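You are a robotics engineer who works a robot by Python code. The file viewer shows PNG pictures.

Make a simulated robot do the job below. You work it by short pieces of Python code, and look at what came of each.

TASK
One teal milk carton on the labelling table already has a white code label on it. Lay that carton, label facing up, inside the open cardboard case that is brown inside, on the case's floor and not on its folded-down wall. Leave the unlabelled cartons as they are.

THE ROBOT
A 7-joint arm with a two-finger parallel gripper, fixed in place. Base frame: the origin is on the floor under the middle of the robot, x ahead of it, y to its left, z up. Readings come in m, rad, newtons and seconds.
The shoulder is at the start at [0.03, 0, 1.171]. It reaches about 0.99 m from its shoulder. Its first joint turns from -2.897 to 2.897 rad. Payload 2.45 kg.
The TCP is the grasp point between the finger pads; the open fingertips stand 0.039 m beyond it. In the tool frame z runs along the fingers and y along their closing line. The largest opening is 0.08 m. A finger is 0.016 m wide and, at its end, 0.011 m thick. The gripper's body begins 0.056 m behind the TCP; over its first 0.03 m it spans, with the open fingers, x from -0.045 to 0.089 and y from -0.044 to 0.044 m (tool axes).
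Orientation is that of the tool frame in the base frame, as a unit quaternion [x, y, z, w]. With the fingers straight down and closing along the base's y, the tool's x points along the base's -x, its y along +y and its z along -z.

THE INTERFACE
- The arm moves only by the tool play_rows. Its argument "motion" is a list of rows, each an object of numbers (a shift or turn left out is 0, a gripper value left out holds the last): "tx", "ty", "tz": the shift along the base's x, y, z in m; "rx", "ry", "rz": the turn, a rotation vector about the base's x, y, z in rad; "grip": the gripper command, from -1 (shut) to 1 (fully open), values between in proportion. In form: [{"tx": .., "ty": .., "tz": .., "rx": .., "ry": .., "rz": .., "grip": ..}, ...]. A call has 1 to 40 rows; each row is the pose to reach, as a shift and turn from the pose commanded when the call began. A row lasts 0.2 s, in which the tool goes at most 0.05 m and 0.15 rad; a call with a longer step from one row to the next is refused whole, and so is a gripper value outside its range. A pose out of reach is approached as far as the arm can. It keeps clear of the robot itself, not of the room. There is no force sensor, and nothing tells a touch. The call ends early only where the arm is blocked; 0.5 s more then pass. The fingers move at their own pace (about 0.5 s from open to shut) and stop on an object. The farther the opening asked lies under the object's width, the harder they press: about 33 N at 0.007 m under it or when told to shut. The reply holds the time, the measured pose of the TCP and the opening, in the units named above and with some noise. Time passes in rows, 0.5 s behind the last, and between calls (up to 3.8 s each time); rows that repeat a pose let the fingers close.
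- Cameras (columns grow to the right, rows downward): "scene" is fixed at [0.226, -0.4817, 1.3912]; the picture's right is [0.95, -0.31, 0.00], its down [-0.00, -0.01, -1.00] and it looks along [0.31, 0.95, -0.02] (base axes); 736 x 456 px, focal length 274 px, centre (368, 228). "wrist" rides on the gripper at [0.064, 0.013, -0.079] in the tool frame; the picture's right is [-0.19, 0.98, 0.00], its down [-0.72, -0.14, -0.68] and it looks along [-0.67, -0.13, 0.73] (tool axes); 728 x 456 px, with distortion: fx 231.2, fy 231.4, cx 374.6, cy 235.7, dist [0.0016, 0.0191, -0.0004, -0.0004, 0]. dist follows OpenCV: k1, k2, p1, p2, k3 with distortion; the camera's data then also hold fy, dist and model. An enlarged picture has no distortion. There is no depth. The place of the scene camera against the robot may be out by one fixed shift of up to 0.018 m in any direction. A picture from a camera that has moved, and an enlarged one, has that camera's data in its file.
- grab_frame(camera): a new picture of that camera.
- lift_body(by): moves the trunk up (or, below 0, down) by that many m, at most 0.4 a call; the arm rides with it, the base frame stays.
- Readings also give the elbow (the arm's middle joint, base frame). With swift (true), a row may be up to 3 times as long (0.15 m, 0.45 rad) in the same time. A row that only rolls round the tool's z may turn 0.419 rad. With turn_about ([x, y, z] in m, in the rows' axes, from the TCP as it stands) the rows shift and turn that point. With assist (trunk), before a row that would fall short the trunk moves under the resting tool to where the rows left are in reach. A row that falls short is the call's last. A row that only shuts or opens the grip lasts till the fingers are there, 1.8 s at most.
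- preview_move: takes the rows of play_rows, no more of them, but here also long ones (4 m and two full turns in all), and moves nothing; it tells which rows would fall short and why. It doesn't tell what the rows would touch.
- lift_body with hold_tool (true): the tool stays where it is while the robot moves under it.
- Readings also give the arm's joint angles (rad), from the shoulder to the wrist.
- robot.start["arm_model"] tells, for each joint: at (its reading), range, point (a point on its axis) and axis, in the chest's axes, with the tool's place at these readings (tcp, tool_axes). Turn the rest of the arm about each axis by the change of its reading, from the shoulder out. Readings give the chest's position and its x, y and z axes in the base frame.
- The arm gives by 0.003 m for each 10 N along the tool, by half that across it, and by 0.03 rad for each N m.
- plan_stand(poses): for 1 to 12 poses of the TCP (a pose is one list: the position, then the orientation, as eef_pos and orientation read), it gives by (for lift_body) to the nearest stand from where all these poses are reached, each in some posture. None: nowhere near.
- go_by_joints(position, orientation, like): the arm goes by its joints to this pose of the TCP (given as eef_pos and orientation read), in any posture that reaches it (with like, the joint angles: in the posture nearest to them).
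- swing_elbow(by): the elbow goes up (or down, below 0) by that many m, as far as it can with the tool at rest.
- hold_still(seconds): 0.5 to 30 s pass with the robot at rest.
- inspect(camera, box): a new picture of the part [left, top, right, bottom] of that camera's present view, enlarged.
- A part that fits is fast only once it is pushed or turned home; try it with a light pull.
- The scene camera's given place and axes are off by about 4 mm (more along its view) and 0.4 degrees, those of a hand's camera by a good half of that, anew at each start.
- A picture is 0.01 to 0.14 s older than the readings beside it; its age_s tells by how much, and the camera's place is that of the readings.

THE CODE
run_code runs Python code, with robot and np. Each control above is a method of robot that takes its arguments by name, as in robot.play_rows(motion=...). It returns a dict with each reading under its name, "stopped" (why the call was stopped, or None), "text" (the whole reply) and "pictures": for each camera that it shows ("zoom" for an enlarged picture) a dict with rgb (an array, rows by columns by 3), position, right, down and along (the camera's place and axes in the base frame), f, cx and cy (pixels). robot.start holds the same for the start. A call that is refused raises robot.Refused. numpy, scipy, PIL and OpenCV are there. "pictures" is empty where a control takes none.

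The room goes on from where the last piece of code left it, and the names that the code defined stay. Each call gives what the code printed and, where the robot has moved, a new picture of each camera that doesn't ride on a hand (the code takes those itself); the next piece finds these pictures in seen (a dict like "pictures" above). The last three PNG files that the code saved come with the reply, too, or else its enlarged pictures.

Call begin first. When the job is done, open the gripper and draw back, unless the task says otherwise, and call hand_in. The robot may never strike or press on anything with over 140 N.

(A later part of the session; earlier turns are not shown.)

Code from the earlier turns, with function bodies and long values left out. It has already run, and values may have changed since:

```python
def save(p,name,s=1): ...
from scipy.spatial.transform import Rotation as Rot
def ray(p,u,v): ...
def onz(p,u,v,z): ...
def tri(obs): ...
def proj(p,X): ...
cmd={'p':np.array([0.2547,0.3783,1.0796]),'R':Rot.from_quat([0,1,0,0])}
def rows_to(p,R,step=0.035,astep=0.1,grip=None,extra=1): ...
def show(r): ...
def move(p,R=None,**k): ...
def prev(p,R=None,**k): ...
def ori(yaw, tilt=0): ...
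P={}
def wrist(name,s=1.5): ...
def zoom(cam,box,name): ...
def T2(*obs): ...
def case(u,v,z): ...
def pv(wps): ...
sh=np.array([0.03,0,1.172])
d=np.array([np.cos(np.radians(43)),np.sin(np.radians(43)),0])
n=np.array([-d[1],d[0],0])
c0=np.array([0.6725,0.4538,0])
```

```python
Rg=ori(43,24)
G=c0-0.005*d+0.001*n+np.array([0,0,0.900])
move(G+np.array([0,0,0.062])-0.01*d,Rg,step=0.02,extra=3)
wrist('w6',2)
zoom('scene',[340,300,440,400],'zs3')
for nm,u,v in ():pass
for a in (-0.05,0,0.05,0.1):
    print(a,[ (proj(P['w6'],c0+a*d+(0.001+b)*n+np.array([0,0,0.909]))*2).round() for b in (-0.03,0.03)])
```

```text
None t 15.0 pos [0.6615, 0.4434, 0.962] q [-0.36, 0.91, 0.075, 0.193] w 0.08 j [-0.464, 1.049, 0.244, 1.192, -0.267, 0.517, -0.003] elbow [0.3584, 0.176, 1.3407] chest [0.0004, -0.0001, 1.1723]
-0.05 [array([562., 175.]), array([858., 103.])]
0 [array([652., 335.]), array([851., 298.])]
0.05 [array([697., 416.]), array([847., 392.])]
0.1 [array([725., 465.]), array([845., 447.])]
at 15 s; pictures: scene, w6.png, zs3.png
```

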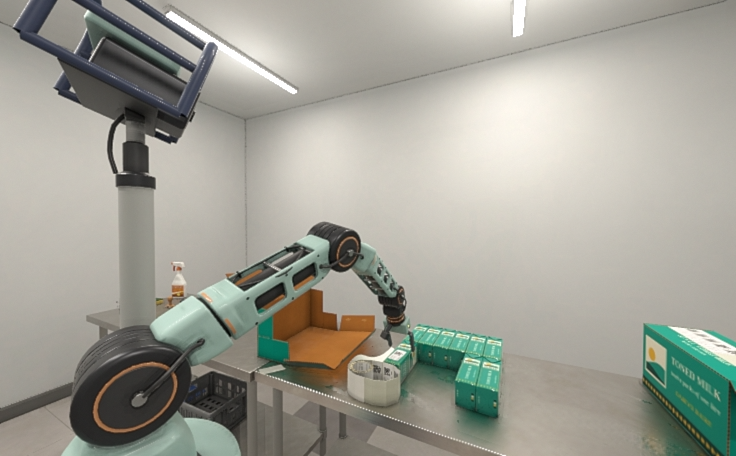

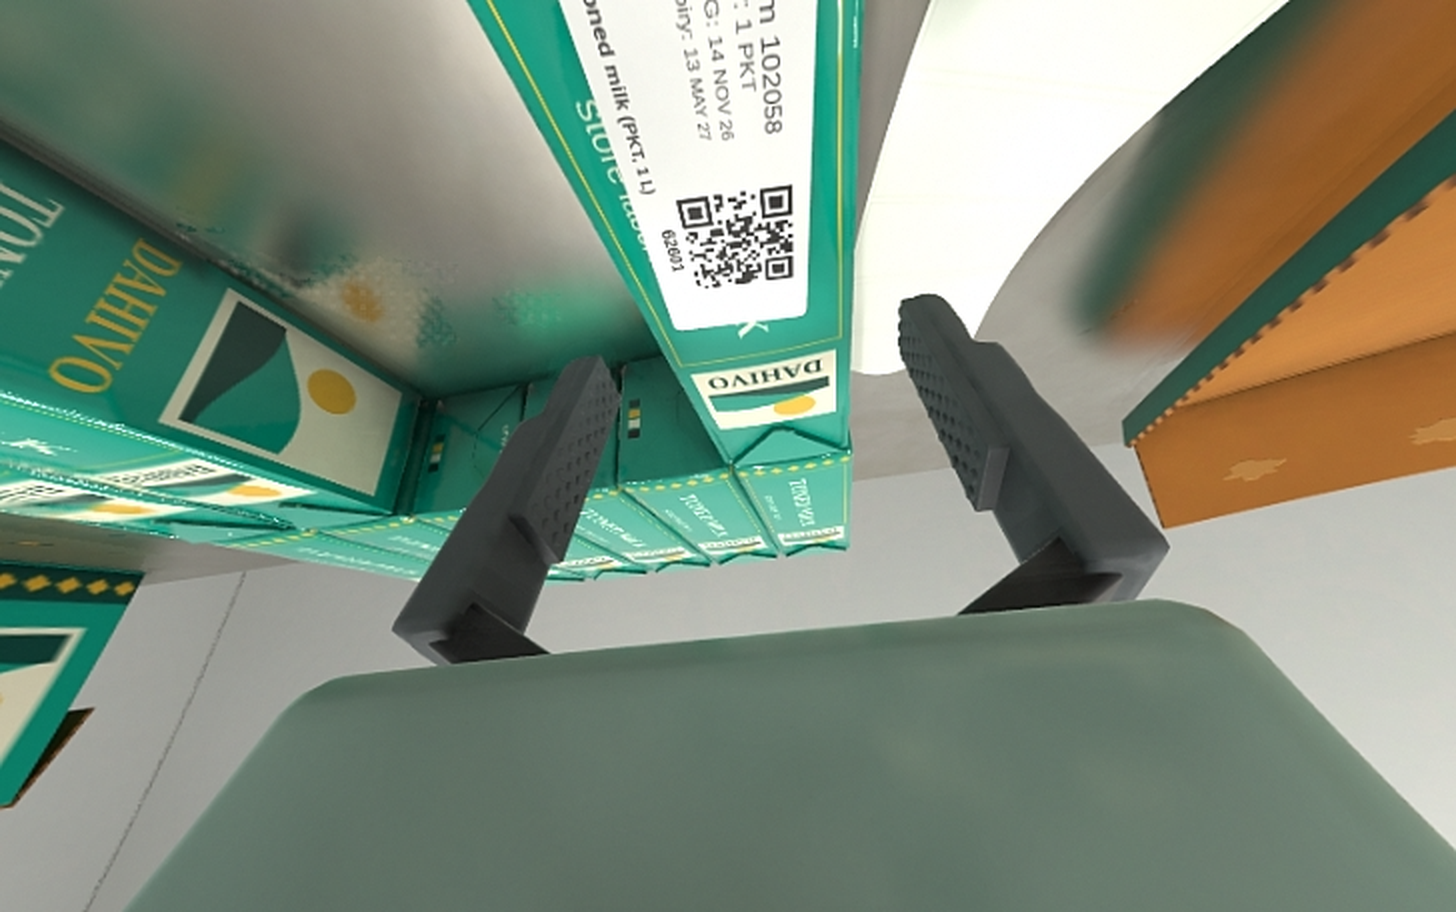

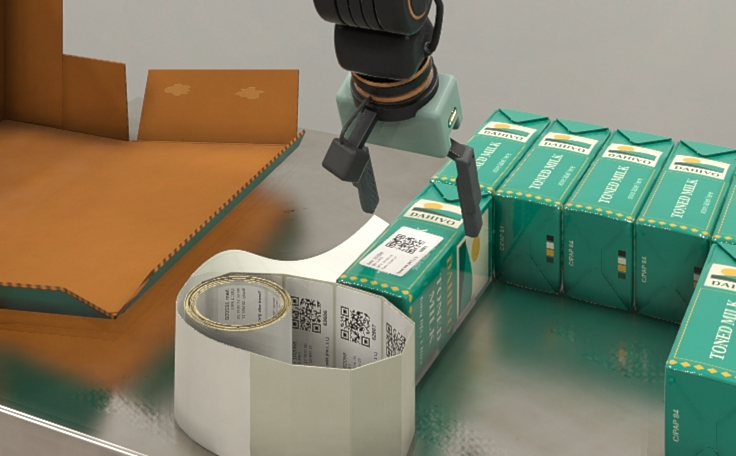

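```python
move(G,Rg,step=0.012,extra=2)
wrist('w7',1.5)
zoom('scene',[350,310,430,390],'zs4')
```

```text
None t 16.6 pos [0.6693, 0.4514, 0.8992] q [-0.36, 0.91, 0.075, 0.193] w 0.08 j [-0.482, 1.176, 0.229, 1.108, -0.274, 0.469, -0.007] elbow [0.3716, 0.1857, 1.2946] chest [0.0003, -0.0001, 1.1723]
at 17 s; pictures: scene, w7.png, zs4.png
```

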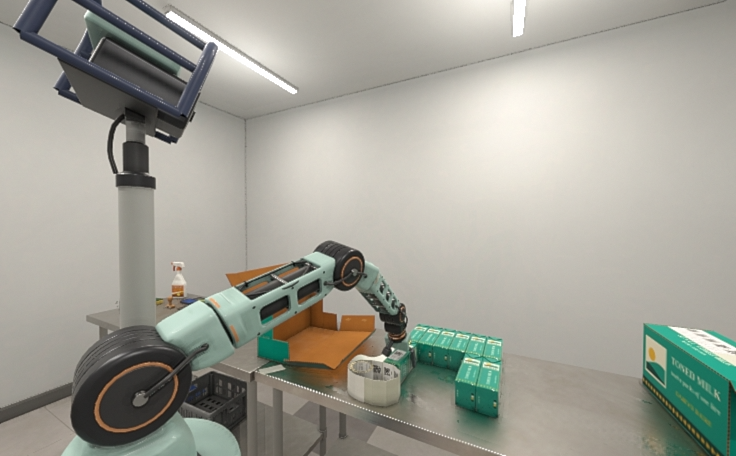

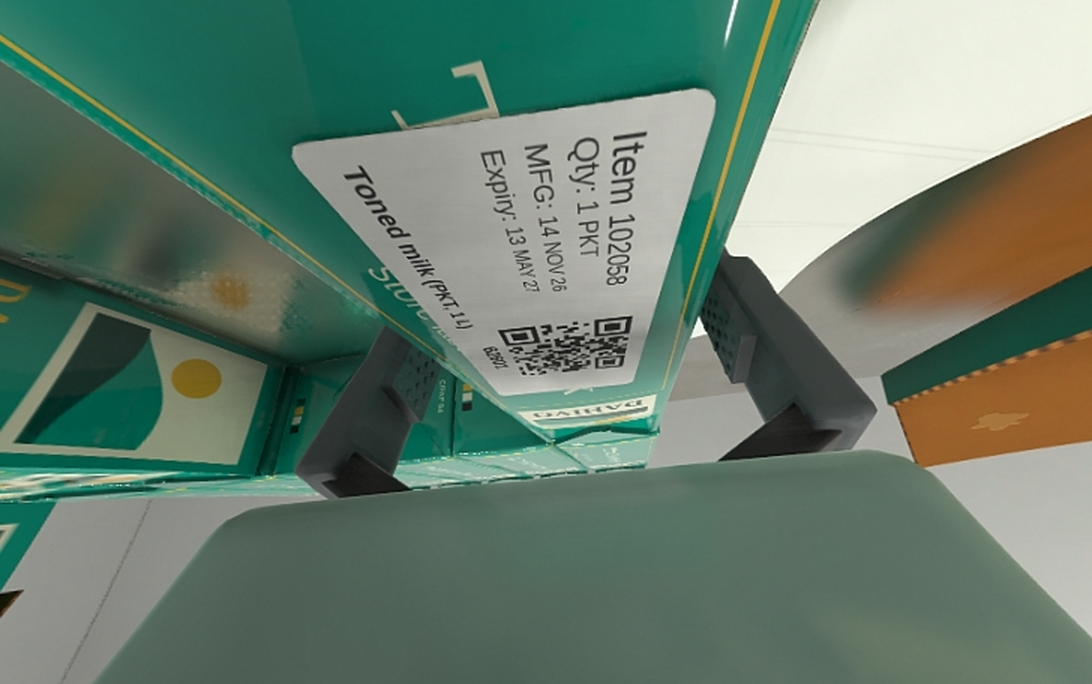

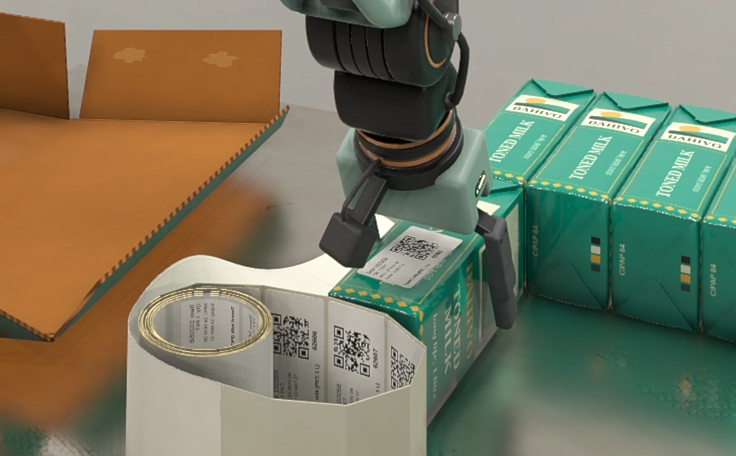

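```python
r=robot.play_rows(motion=[dict(grip=0.7),dict(grip=0.55),dict(grip=0.4),dict(grip=0.2),dict(grip=-1),dict(grip=-1)]);show(r)
wrist('w8',1.5)
move(G+np.array([0,0,0.03])-0.002*d,Rg,step=0.007,extra=2)
wrist('w9',1.5)
zoom('scene',[350,310,430,390],'zs5')
```

```text
None t 19.1 pos [0.6671, 0.449, 0.899] q [-0.36, 0.909, 0.078, 0.195] w 0.061 j [-0.476, 1.173, 0.234, 1.119, -0.272, 0.457, -0.01] elbow [0.3731, 0.1865, 1.2984] chest [0.0005, 0.0002, 1.1723]
None t 21.2 pos [0.6673, 0.4484, 0.9291] q [-0.36, 0.91, 0.077, 0.193] w 0.0603 j [-0.471, 1.119, 0.239, 1.145, -0.265, 0.49, -0.01] elbow [0.3651, 0.1821, 1.3155] chest [0.0013, -0.0001, 1.173]
at 21 s; pictures: scene, w8.png, w9.png, zs5.png
```

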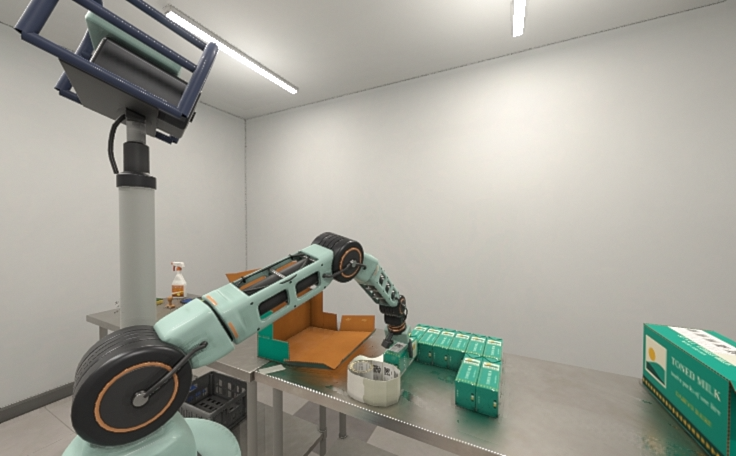

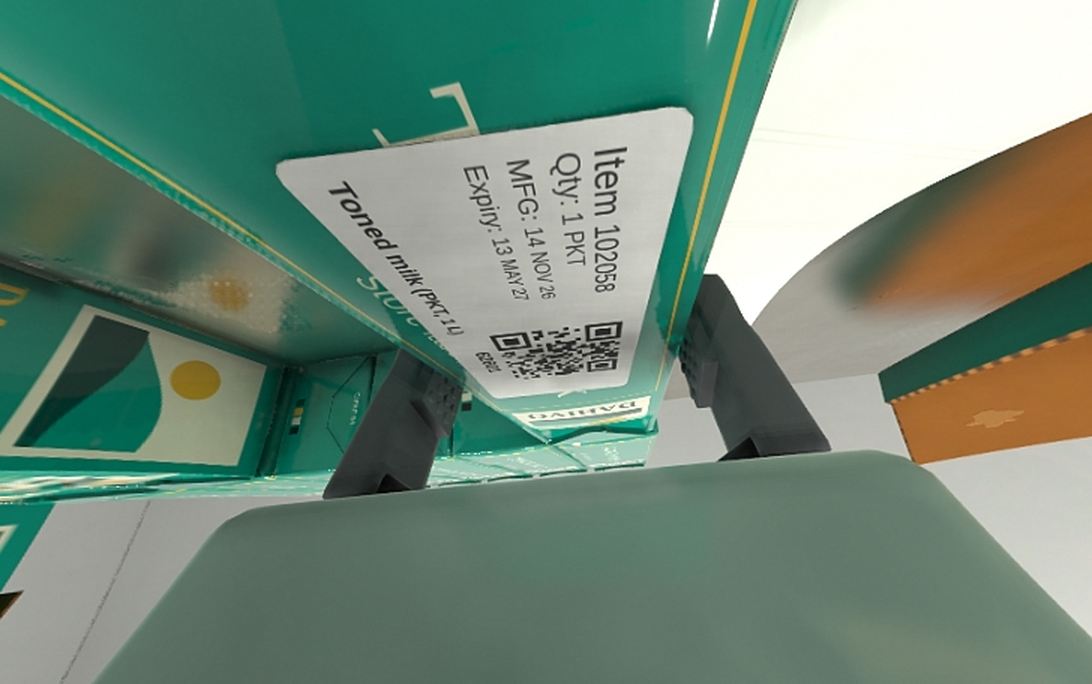

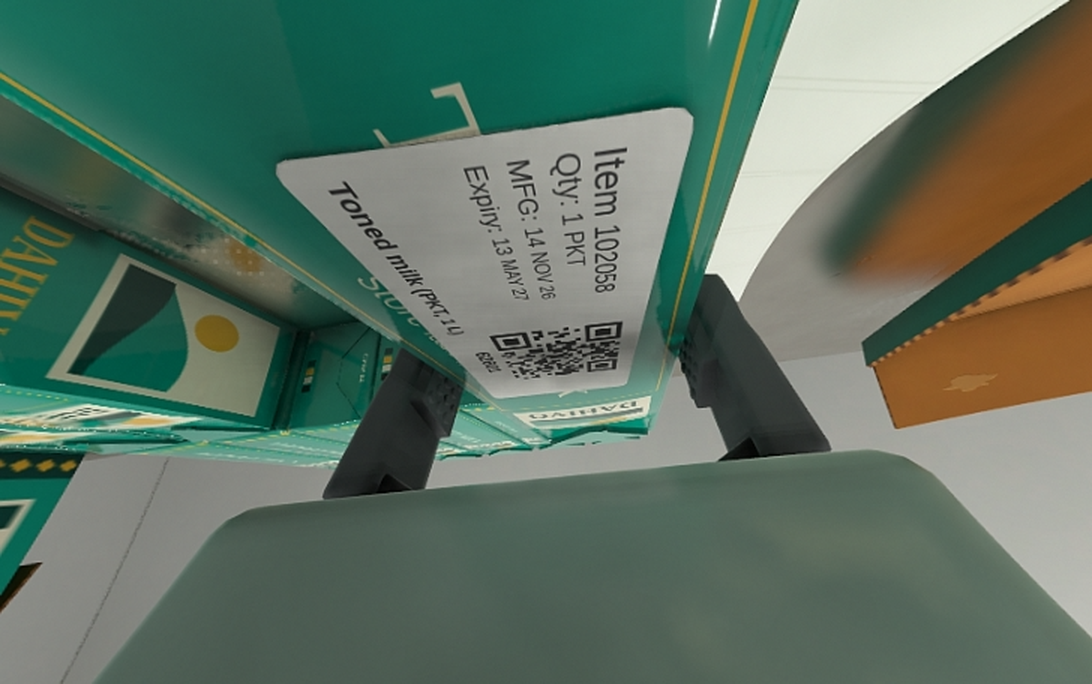

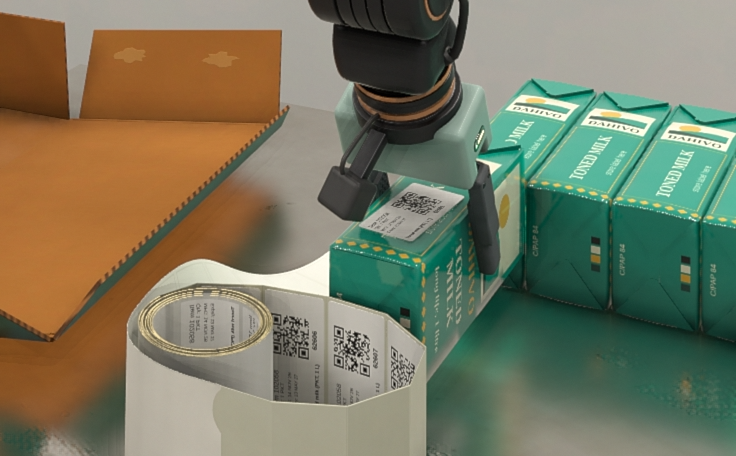

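```python
move(G+np.array([0,0,0.14])-0.002*d,Rg,step=0.015,extra=1)
Rp=ori(48.4,24)
print(pv([(case(0.135,-0.05,1.04),Rp),(case(0.145,0.062,1.04),Rp),(case(0.145,0.062,0.9),Rp)]))
move(case(0.135,-0.04,1.04),Rp,step=0.018,extra=2)
wrist('w10',1.5)
zoom('scene',[230,250,400,390],'zs6')
```

```text
None t 23.3 pos [0.6665, 0.4473, 1.0404] q [-0.36, 0.91, 0.078, 0.193] w 0.0603 j [-0.456, 0.958, 0.271, 1.148, -0.237, 0.646, -0.024] elbow [0.3434, 0.1637, 1.3761] chest [0.0012, -0.0002, 1.173]
every row is in reach
None t 28.2 pos [0.3935, 0.7103, 1.0407] q [-0.401, 0.892, 0.086, 0.19] w 0.0603 j [-1.077, 1.009, 0.108, 1.018, -0.304, 0.73, 0.457] elbow [0.2001, 0.3237, 1.355] chest [0.0011, 0.0002, 1.173]
at 28 s; pictures: scene, w10.png, zs6.png
```

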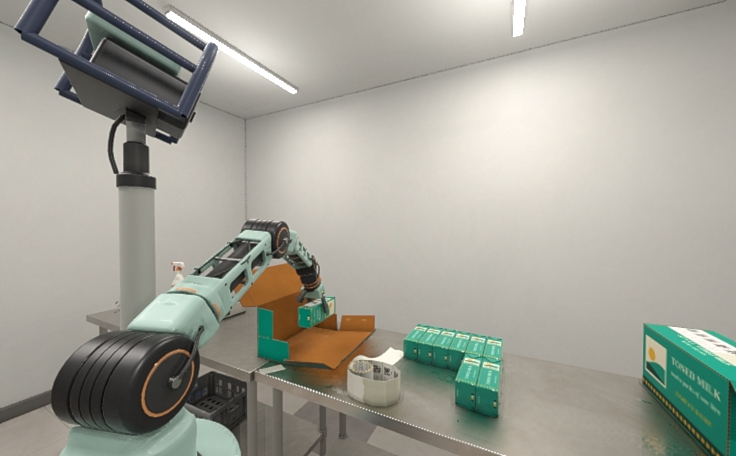

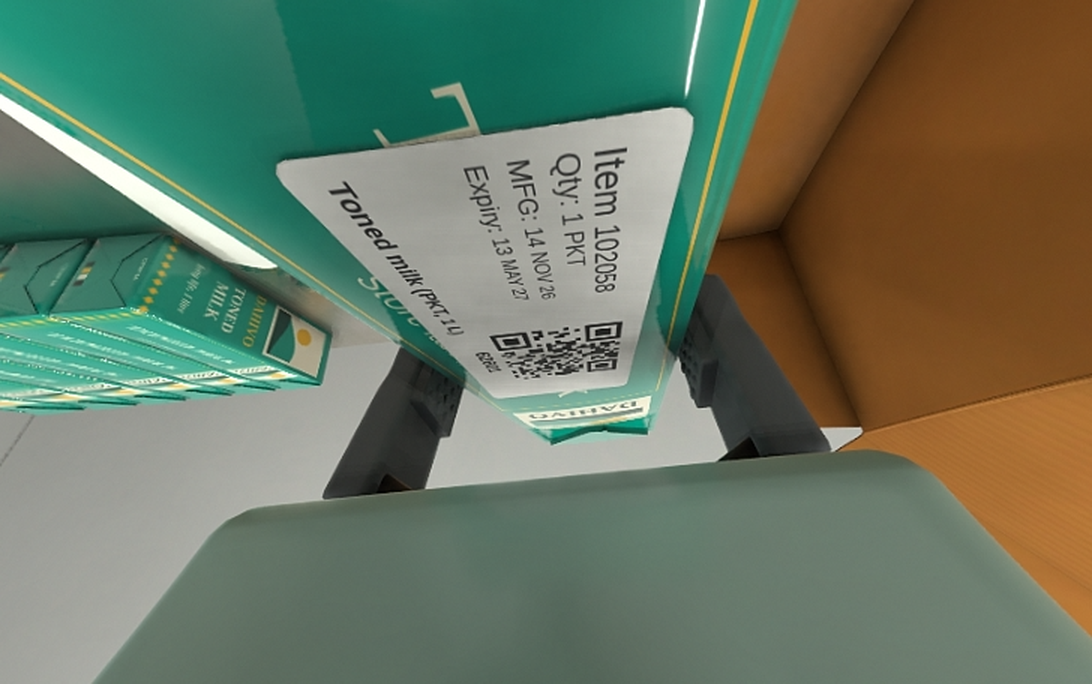

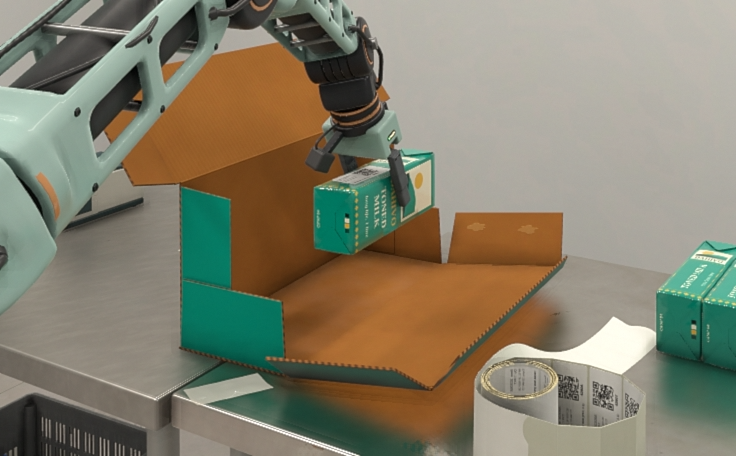

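```python
move(case(0.145,0.062,1.03),Rp,step=0.015,extra=1)
move(case(0.145,0.062,0.965),Rp,step=0.012,extra=2)
wrist('w11',1.5)
zoom('scene',[240,270,360,380],'zs7')
```

```text
None t 30.2 pos [0.3239, 0.7865, 1.0289] q [-0.401, 0.892, 0.086, 0.19] w 0.0603 j [-1.223, 1.196, 0.089, 0.663, -0.307, 0.911, 0.538] elbow [0.1637, 0.3681, 1.2847] chest [0.0009, 0.0003, 1.1731]
None t 31.9 pos [0.3235, 0.787, 0.9642] q [-0.402, 0.892, 0.085, 0.19] w 0.0603 j [-1.23, 1.278, 0.075, 0.668, -0.312, 0.826, 0.56] elbow [0.1601, 0.377, 1.2527] chest [0.0, 0.0003, 1.1724]
at 32 s; pictures: scene, w11.png, zs7.png
```

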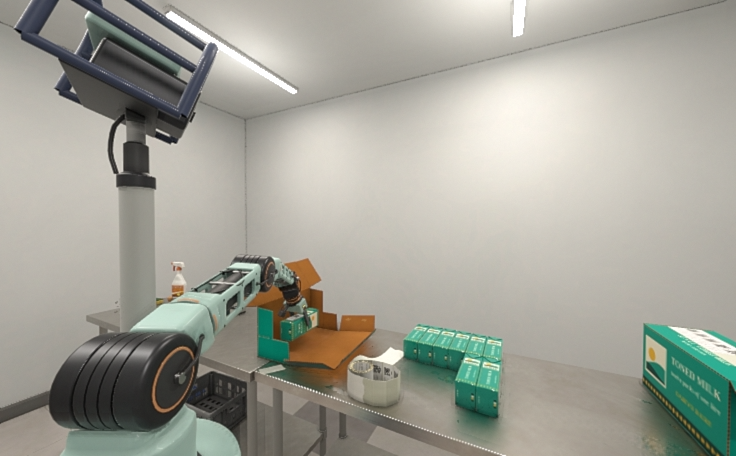

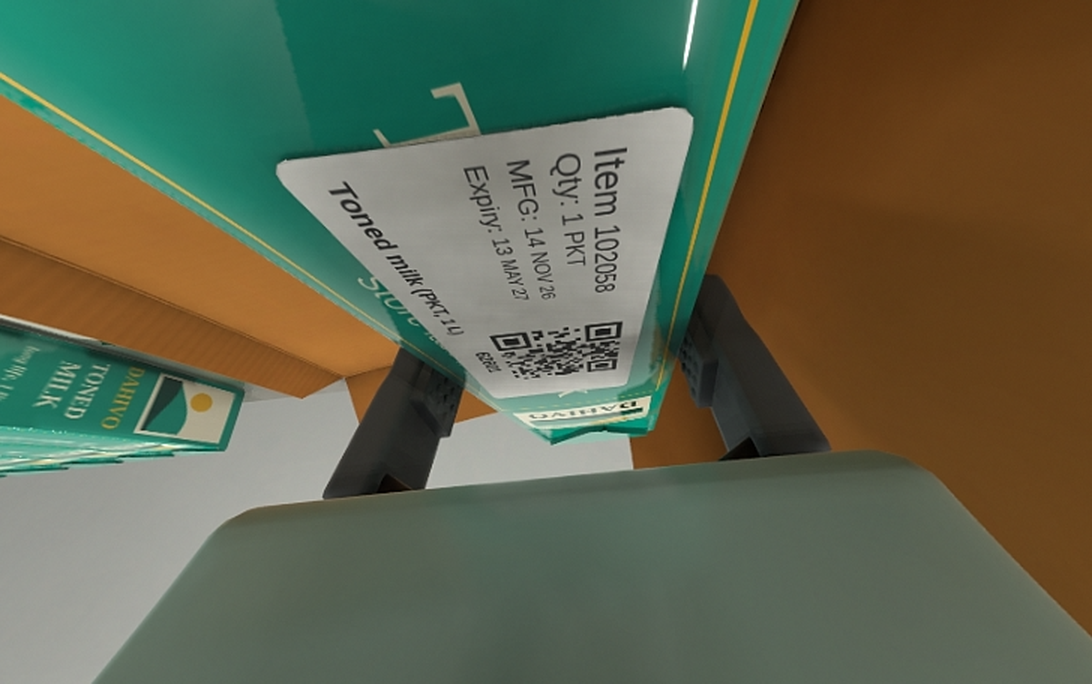

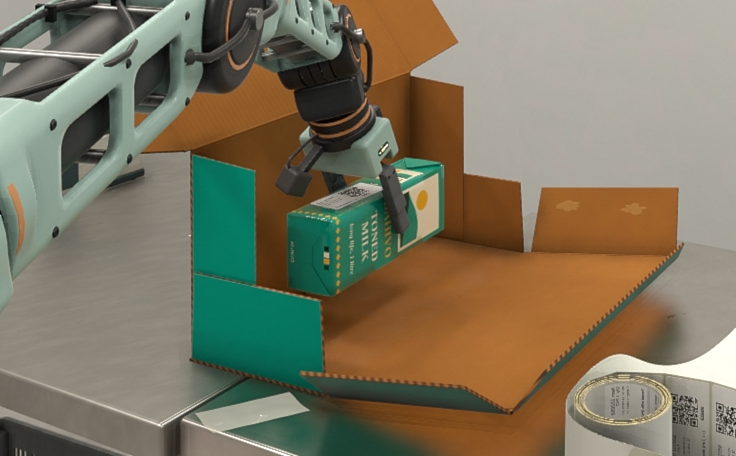

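```python
move(case(0.145,0.062,0.916),Rp,step=0.01,extra=2)
zoom('scene',[250,290,340,375],'zs8')
for z in (0.909,0.905,0.902):
    move(case(0.145,0.062,z),Rp,step=0.003,extra=2)
wrist('w12',1.5)
zoom('scene',[250,290,340,375],'zs9')
```

```text
None t 33.7 pos [0.325, 0.7872, 0.9163] q [-0.402, 0.892, 0.085, 0.19] w 0.0603 j [-1.232, 1.36, 0.066, 0.634, -0.316, 0.78, 0.571] elbow [0.1638, 0.3815, 1.2195] chest [0.0, 0.0005, 1.1724]
None t 34.7 pos [0.3249, 0.7866, 0.9087] q [-0.402, 0.892, 0.085, 0.19] w 0.0603 j [-1.234, 1.367, 0.065, 0.635, -0.316, 0.77, 0.574] elbow [0.1627, 0.3824, 1.2167] chest [-0.0001, 0.0003, 1.1724]
None t 35.6 pos [0.3239, 0.7856, 0.9036] q [-0.402, 0.892, 0.085, 0.19] w 0.0603 j [-1.234, 1.375, 0.063, 0.632, -0.316, 0.766, 0.574] elbow [0.162, 0.3814, 1.2135] chest [-0.0001, 0.0003, 1.1724]
None t 36.5 pos [0.3232, 0.7855, 0.9027] q [-0.402, 0.892, 0.085, 0.191] w 0.0603 j [-1.236, 1.379, 0.061, 0.63, -0.316, 0.763, 0.578] elbow [0.1603, 0.3822, 1.2141] chest [-0.0001, 0.0003, 1.1724]
at 37 s; pictures: scene, zs8.png, w12.png, zs9.png
```

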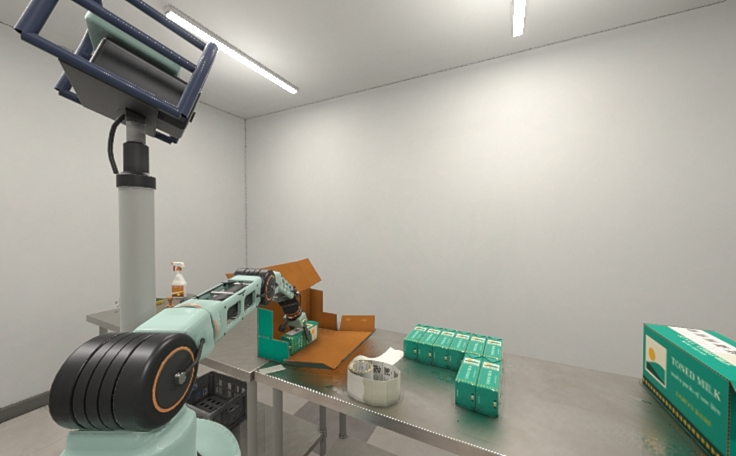

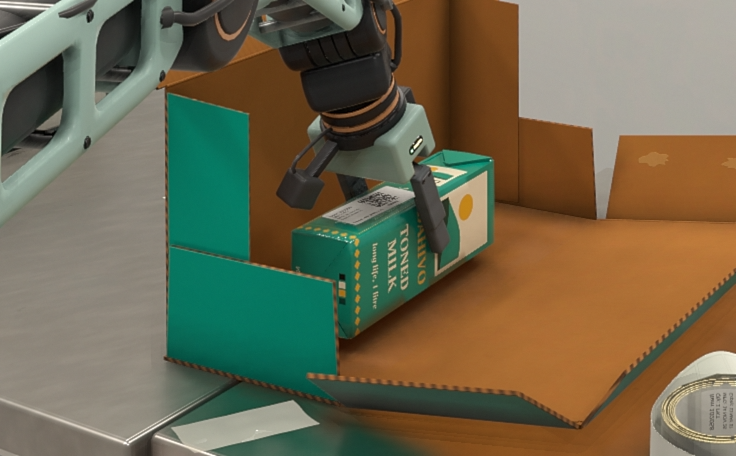

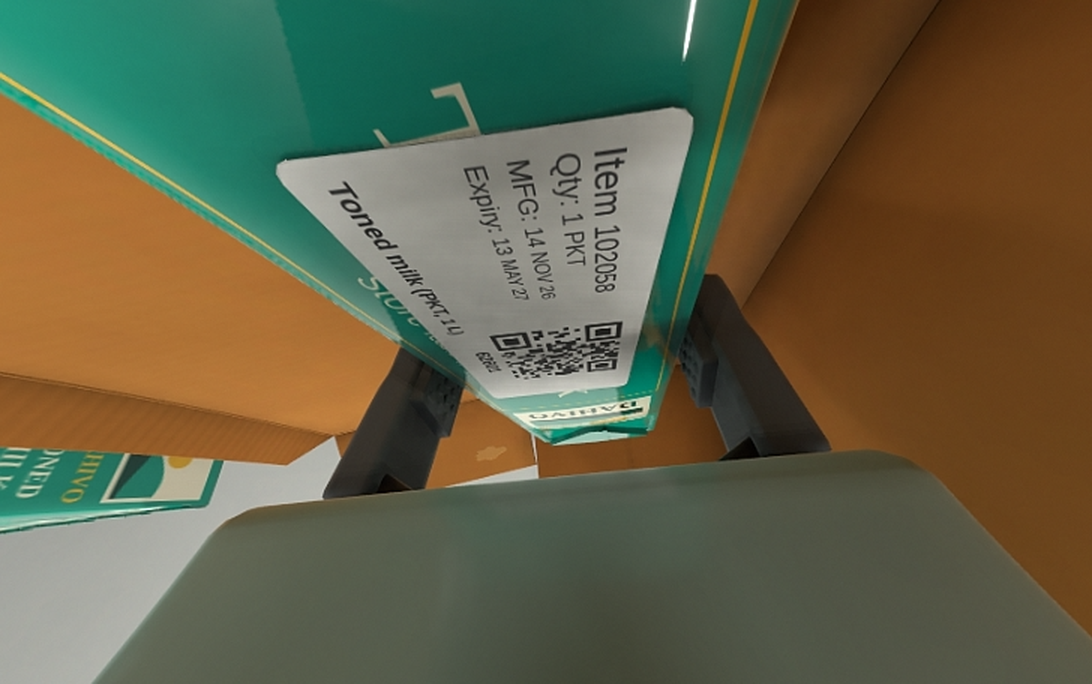

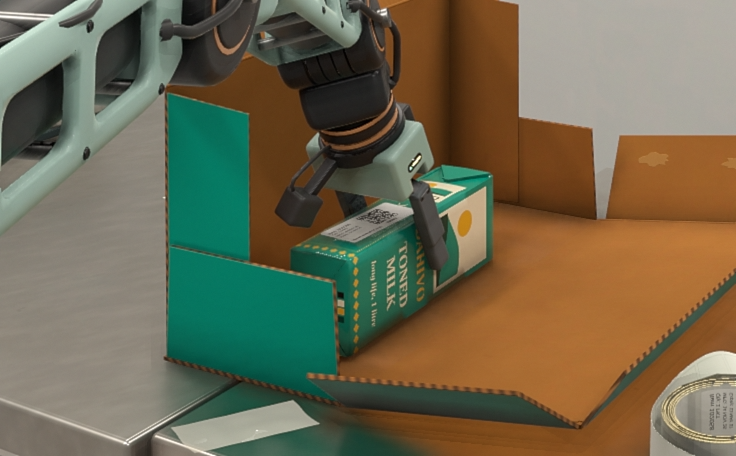

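```python
move(case(0.145,0.062,0.900),Rp,step=0.003,extra=2)
r=robot.play_rows(motion=[dict(grip=0.45),dict(grip=0.6),dict(grip=0.8),dict(grip=1),dict(grip=1),dict(grip=1)]);show(r)
wrist('w13',1.5)
zoom('scene',[250,290,340,375],'zs10')
```

```text
None t 37.2 pos [0.3235, 0.7856, 0.9024] q [-0.402, 0.891, 0.087, 0.192] w 0.0603 j [-1.234, 1.379, 0.063, 0.632, -0.316, 0.757, 0.576] elbow [0.1606, 0.3844, 1.2145] chest [-0.0002, 0.0, 1.1725]
None t 39.5 pos [0.3241, 0.7863, 0.9004] q [-0.402, 0.892, 0.084, 0.189] w 0.0799 j [-1.234, 1.388, 0.065, 0.616, -0.316, 0.77, 0.571] elbow [0.1606, 0.3826, 1.2089] chest [0.0015, -0.0004, 1.1723]
at 39 s; pictures: scene, w13.png, zs10.png
```

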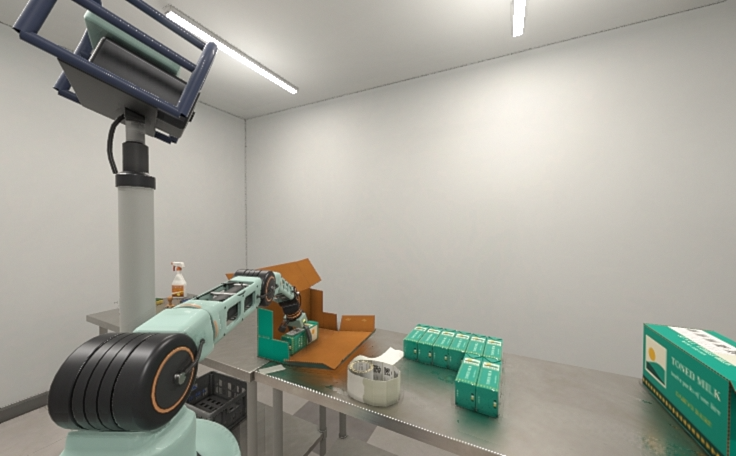

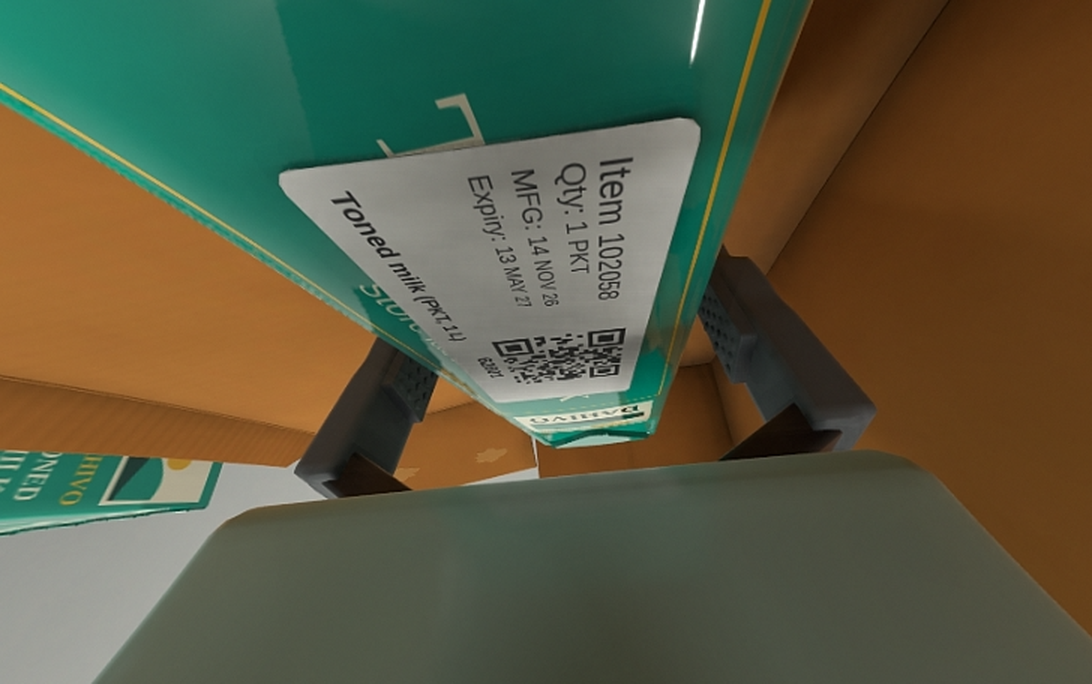

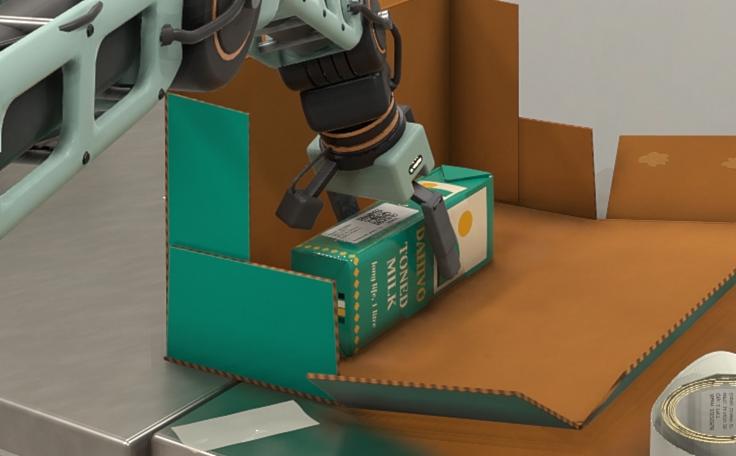

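```python
move(case(0.145,0.062,1.04),Rp,step=0.015,extra=1)
move(case(0.05,-0.04,1.15),ori(48.4,8),step=0.025,extra=2)
wrist('w14',2)
move([0.36,0.45,1.19],ori(55,-5),step=0.03,extra=2)
wrist('w15',2)
zoom('scene',[230,270,520,430],'zs11')
```

```text
None t 42.2 pos [0.3254, 0.7872, 1.0401] q [-0.402, 0.892, 0.084, 0.189] w 0.0799 j [-1.227, 1.19, 0.082, 0.649, -0.293, 0.93, 0.525] elbow [0.1577, 0.3673, 1.2862] chest [0.0015, -0.0005, 1.1723]
None t 44.4 pos [0.3365, 0.6483, 1.1508] q [-0.411, 0.909, 0.03, 0.065] w 0.0799 j [-1.035, 0.81, 0.208, 1.07, -0.211, 1.143, 0.394] elbow [0.1881, 0.2791, 1.425] chest [0.0, 0.0005, 1.1716]
None t 46.6 pos [0.3597, 0.4477, 1.1921] q [-0.462, 0.886, -0.019, -0.038] w 0.0799 j [-0.752, 0.476, 0.258, 1.541, -0.122, 1.227, 0.072] elbow [0.1852, 0.158, 1.5145] chest [0.0, 0.0, 1.1716]
at 47 s; pictures: scene, w14.png, w15.png, zs11.png
```

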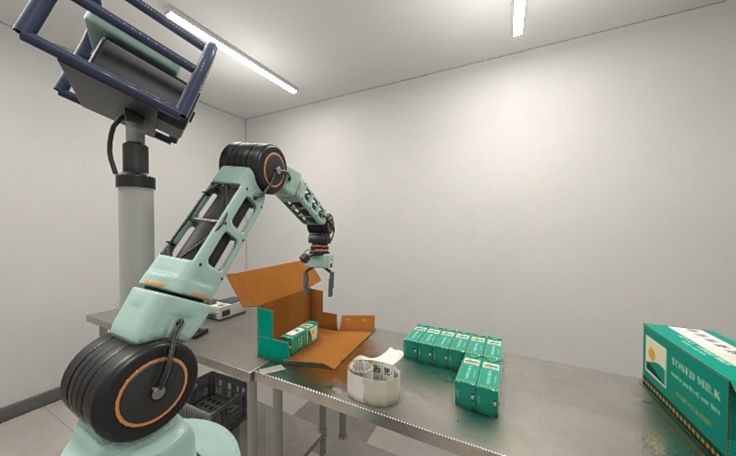

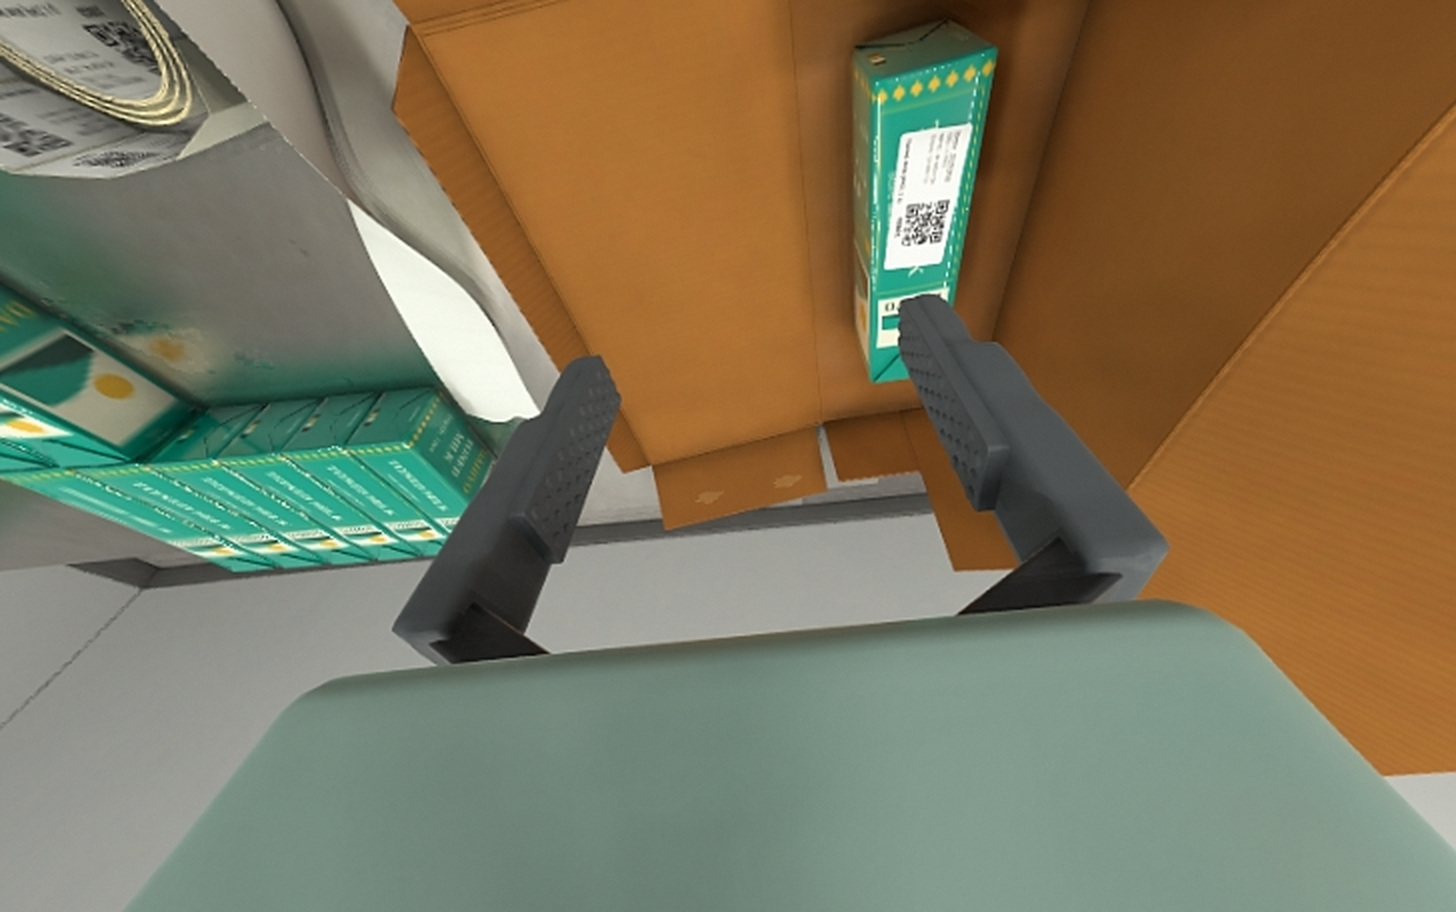

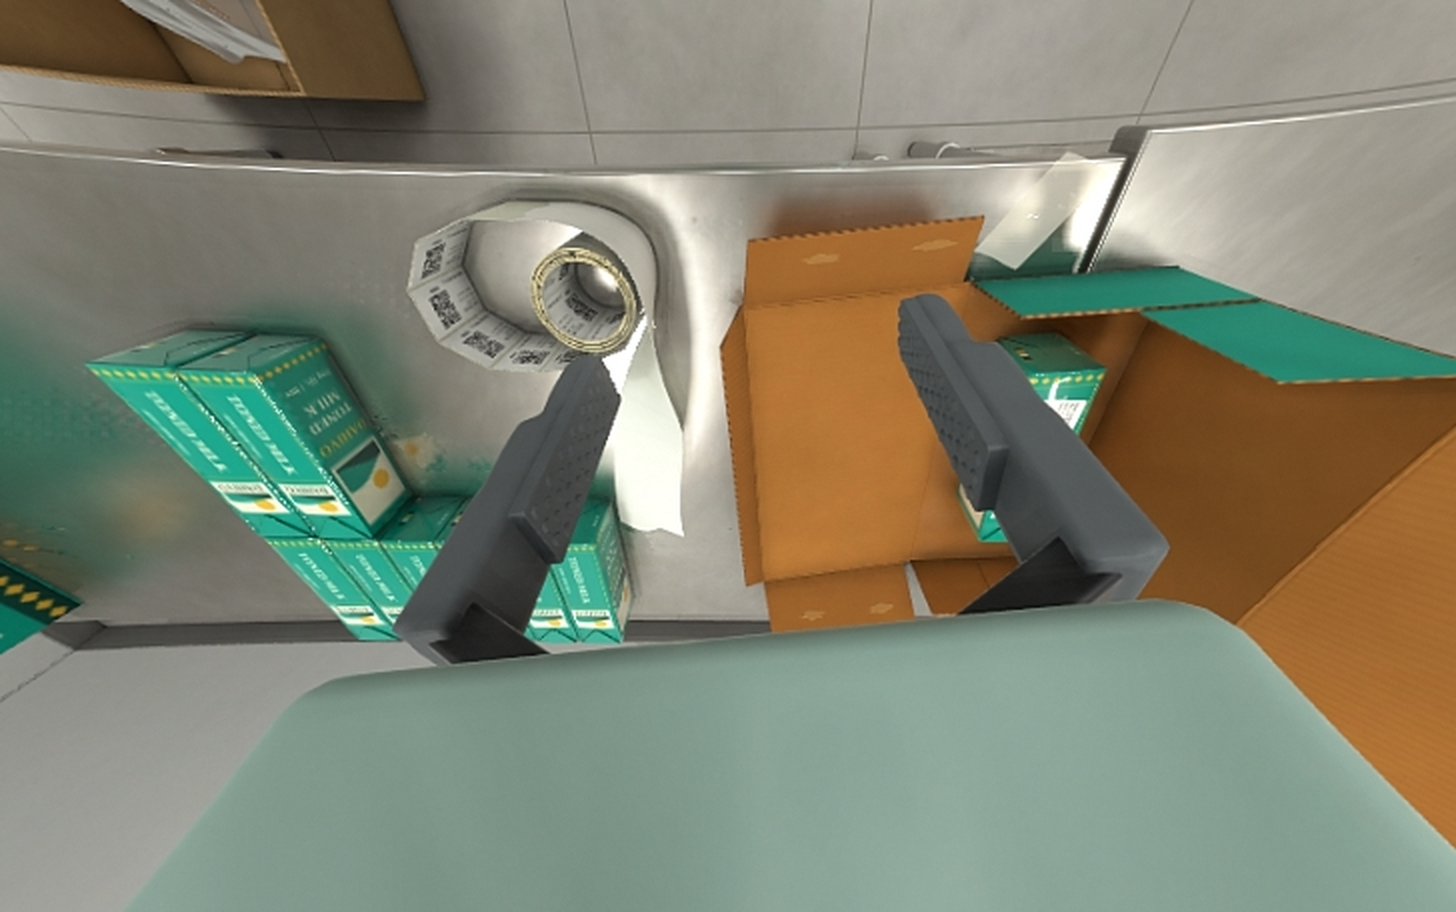

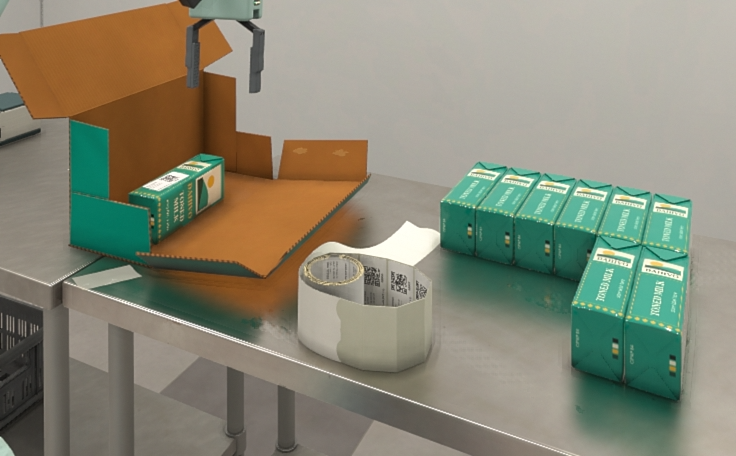

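Request:
hand_in()

```text
Handed in.
```

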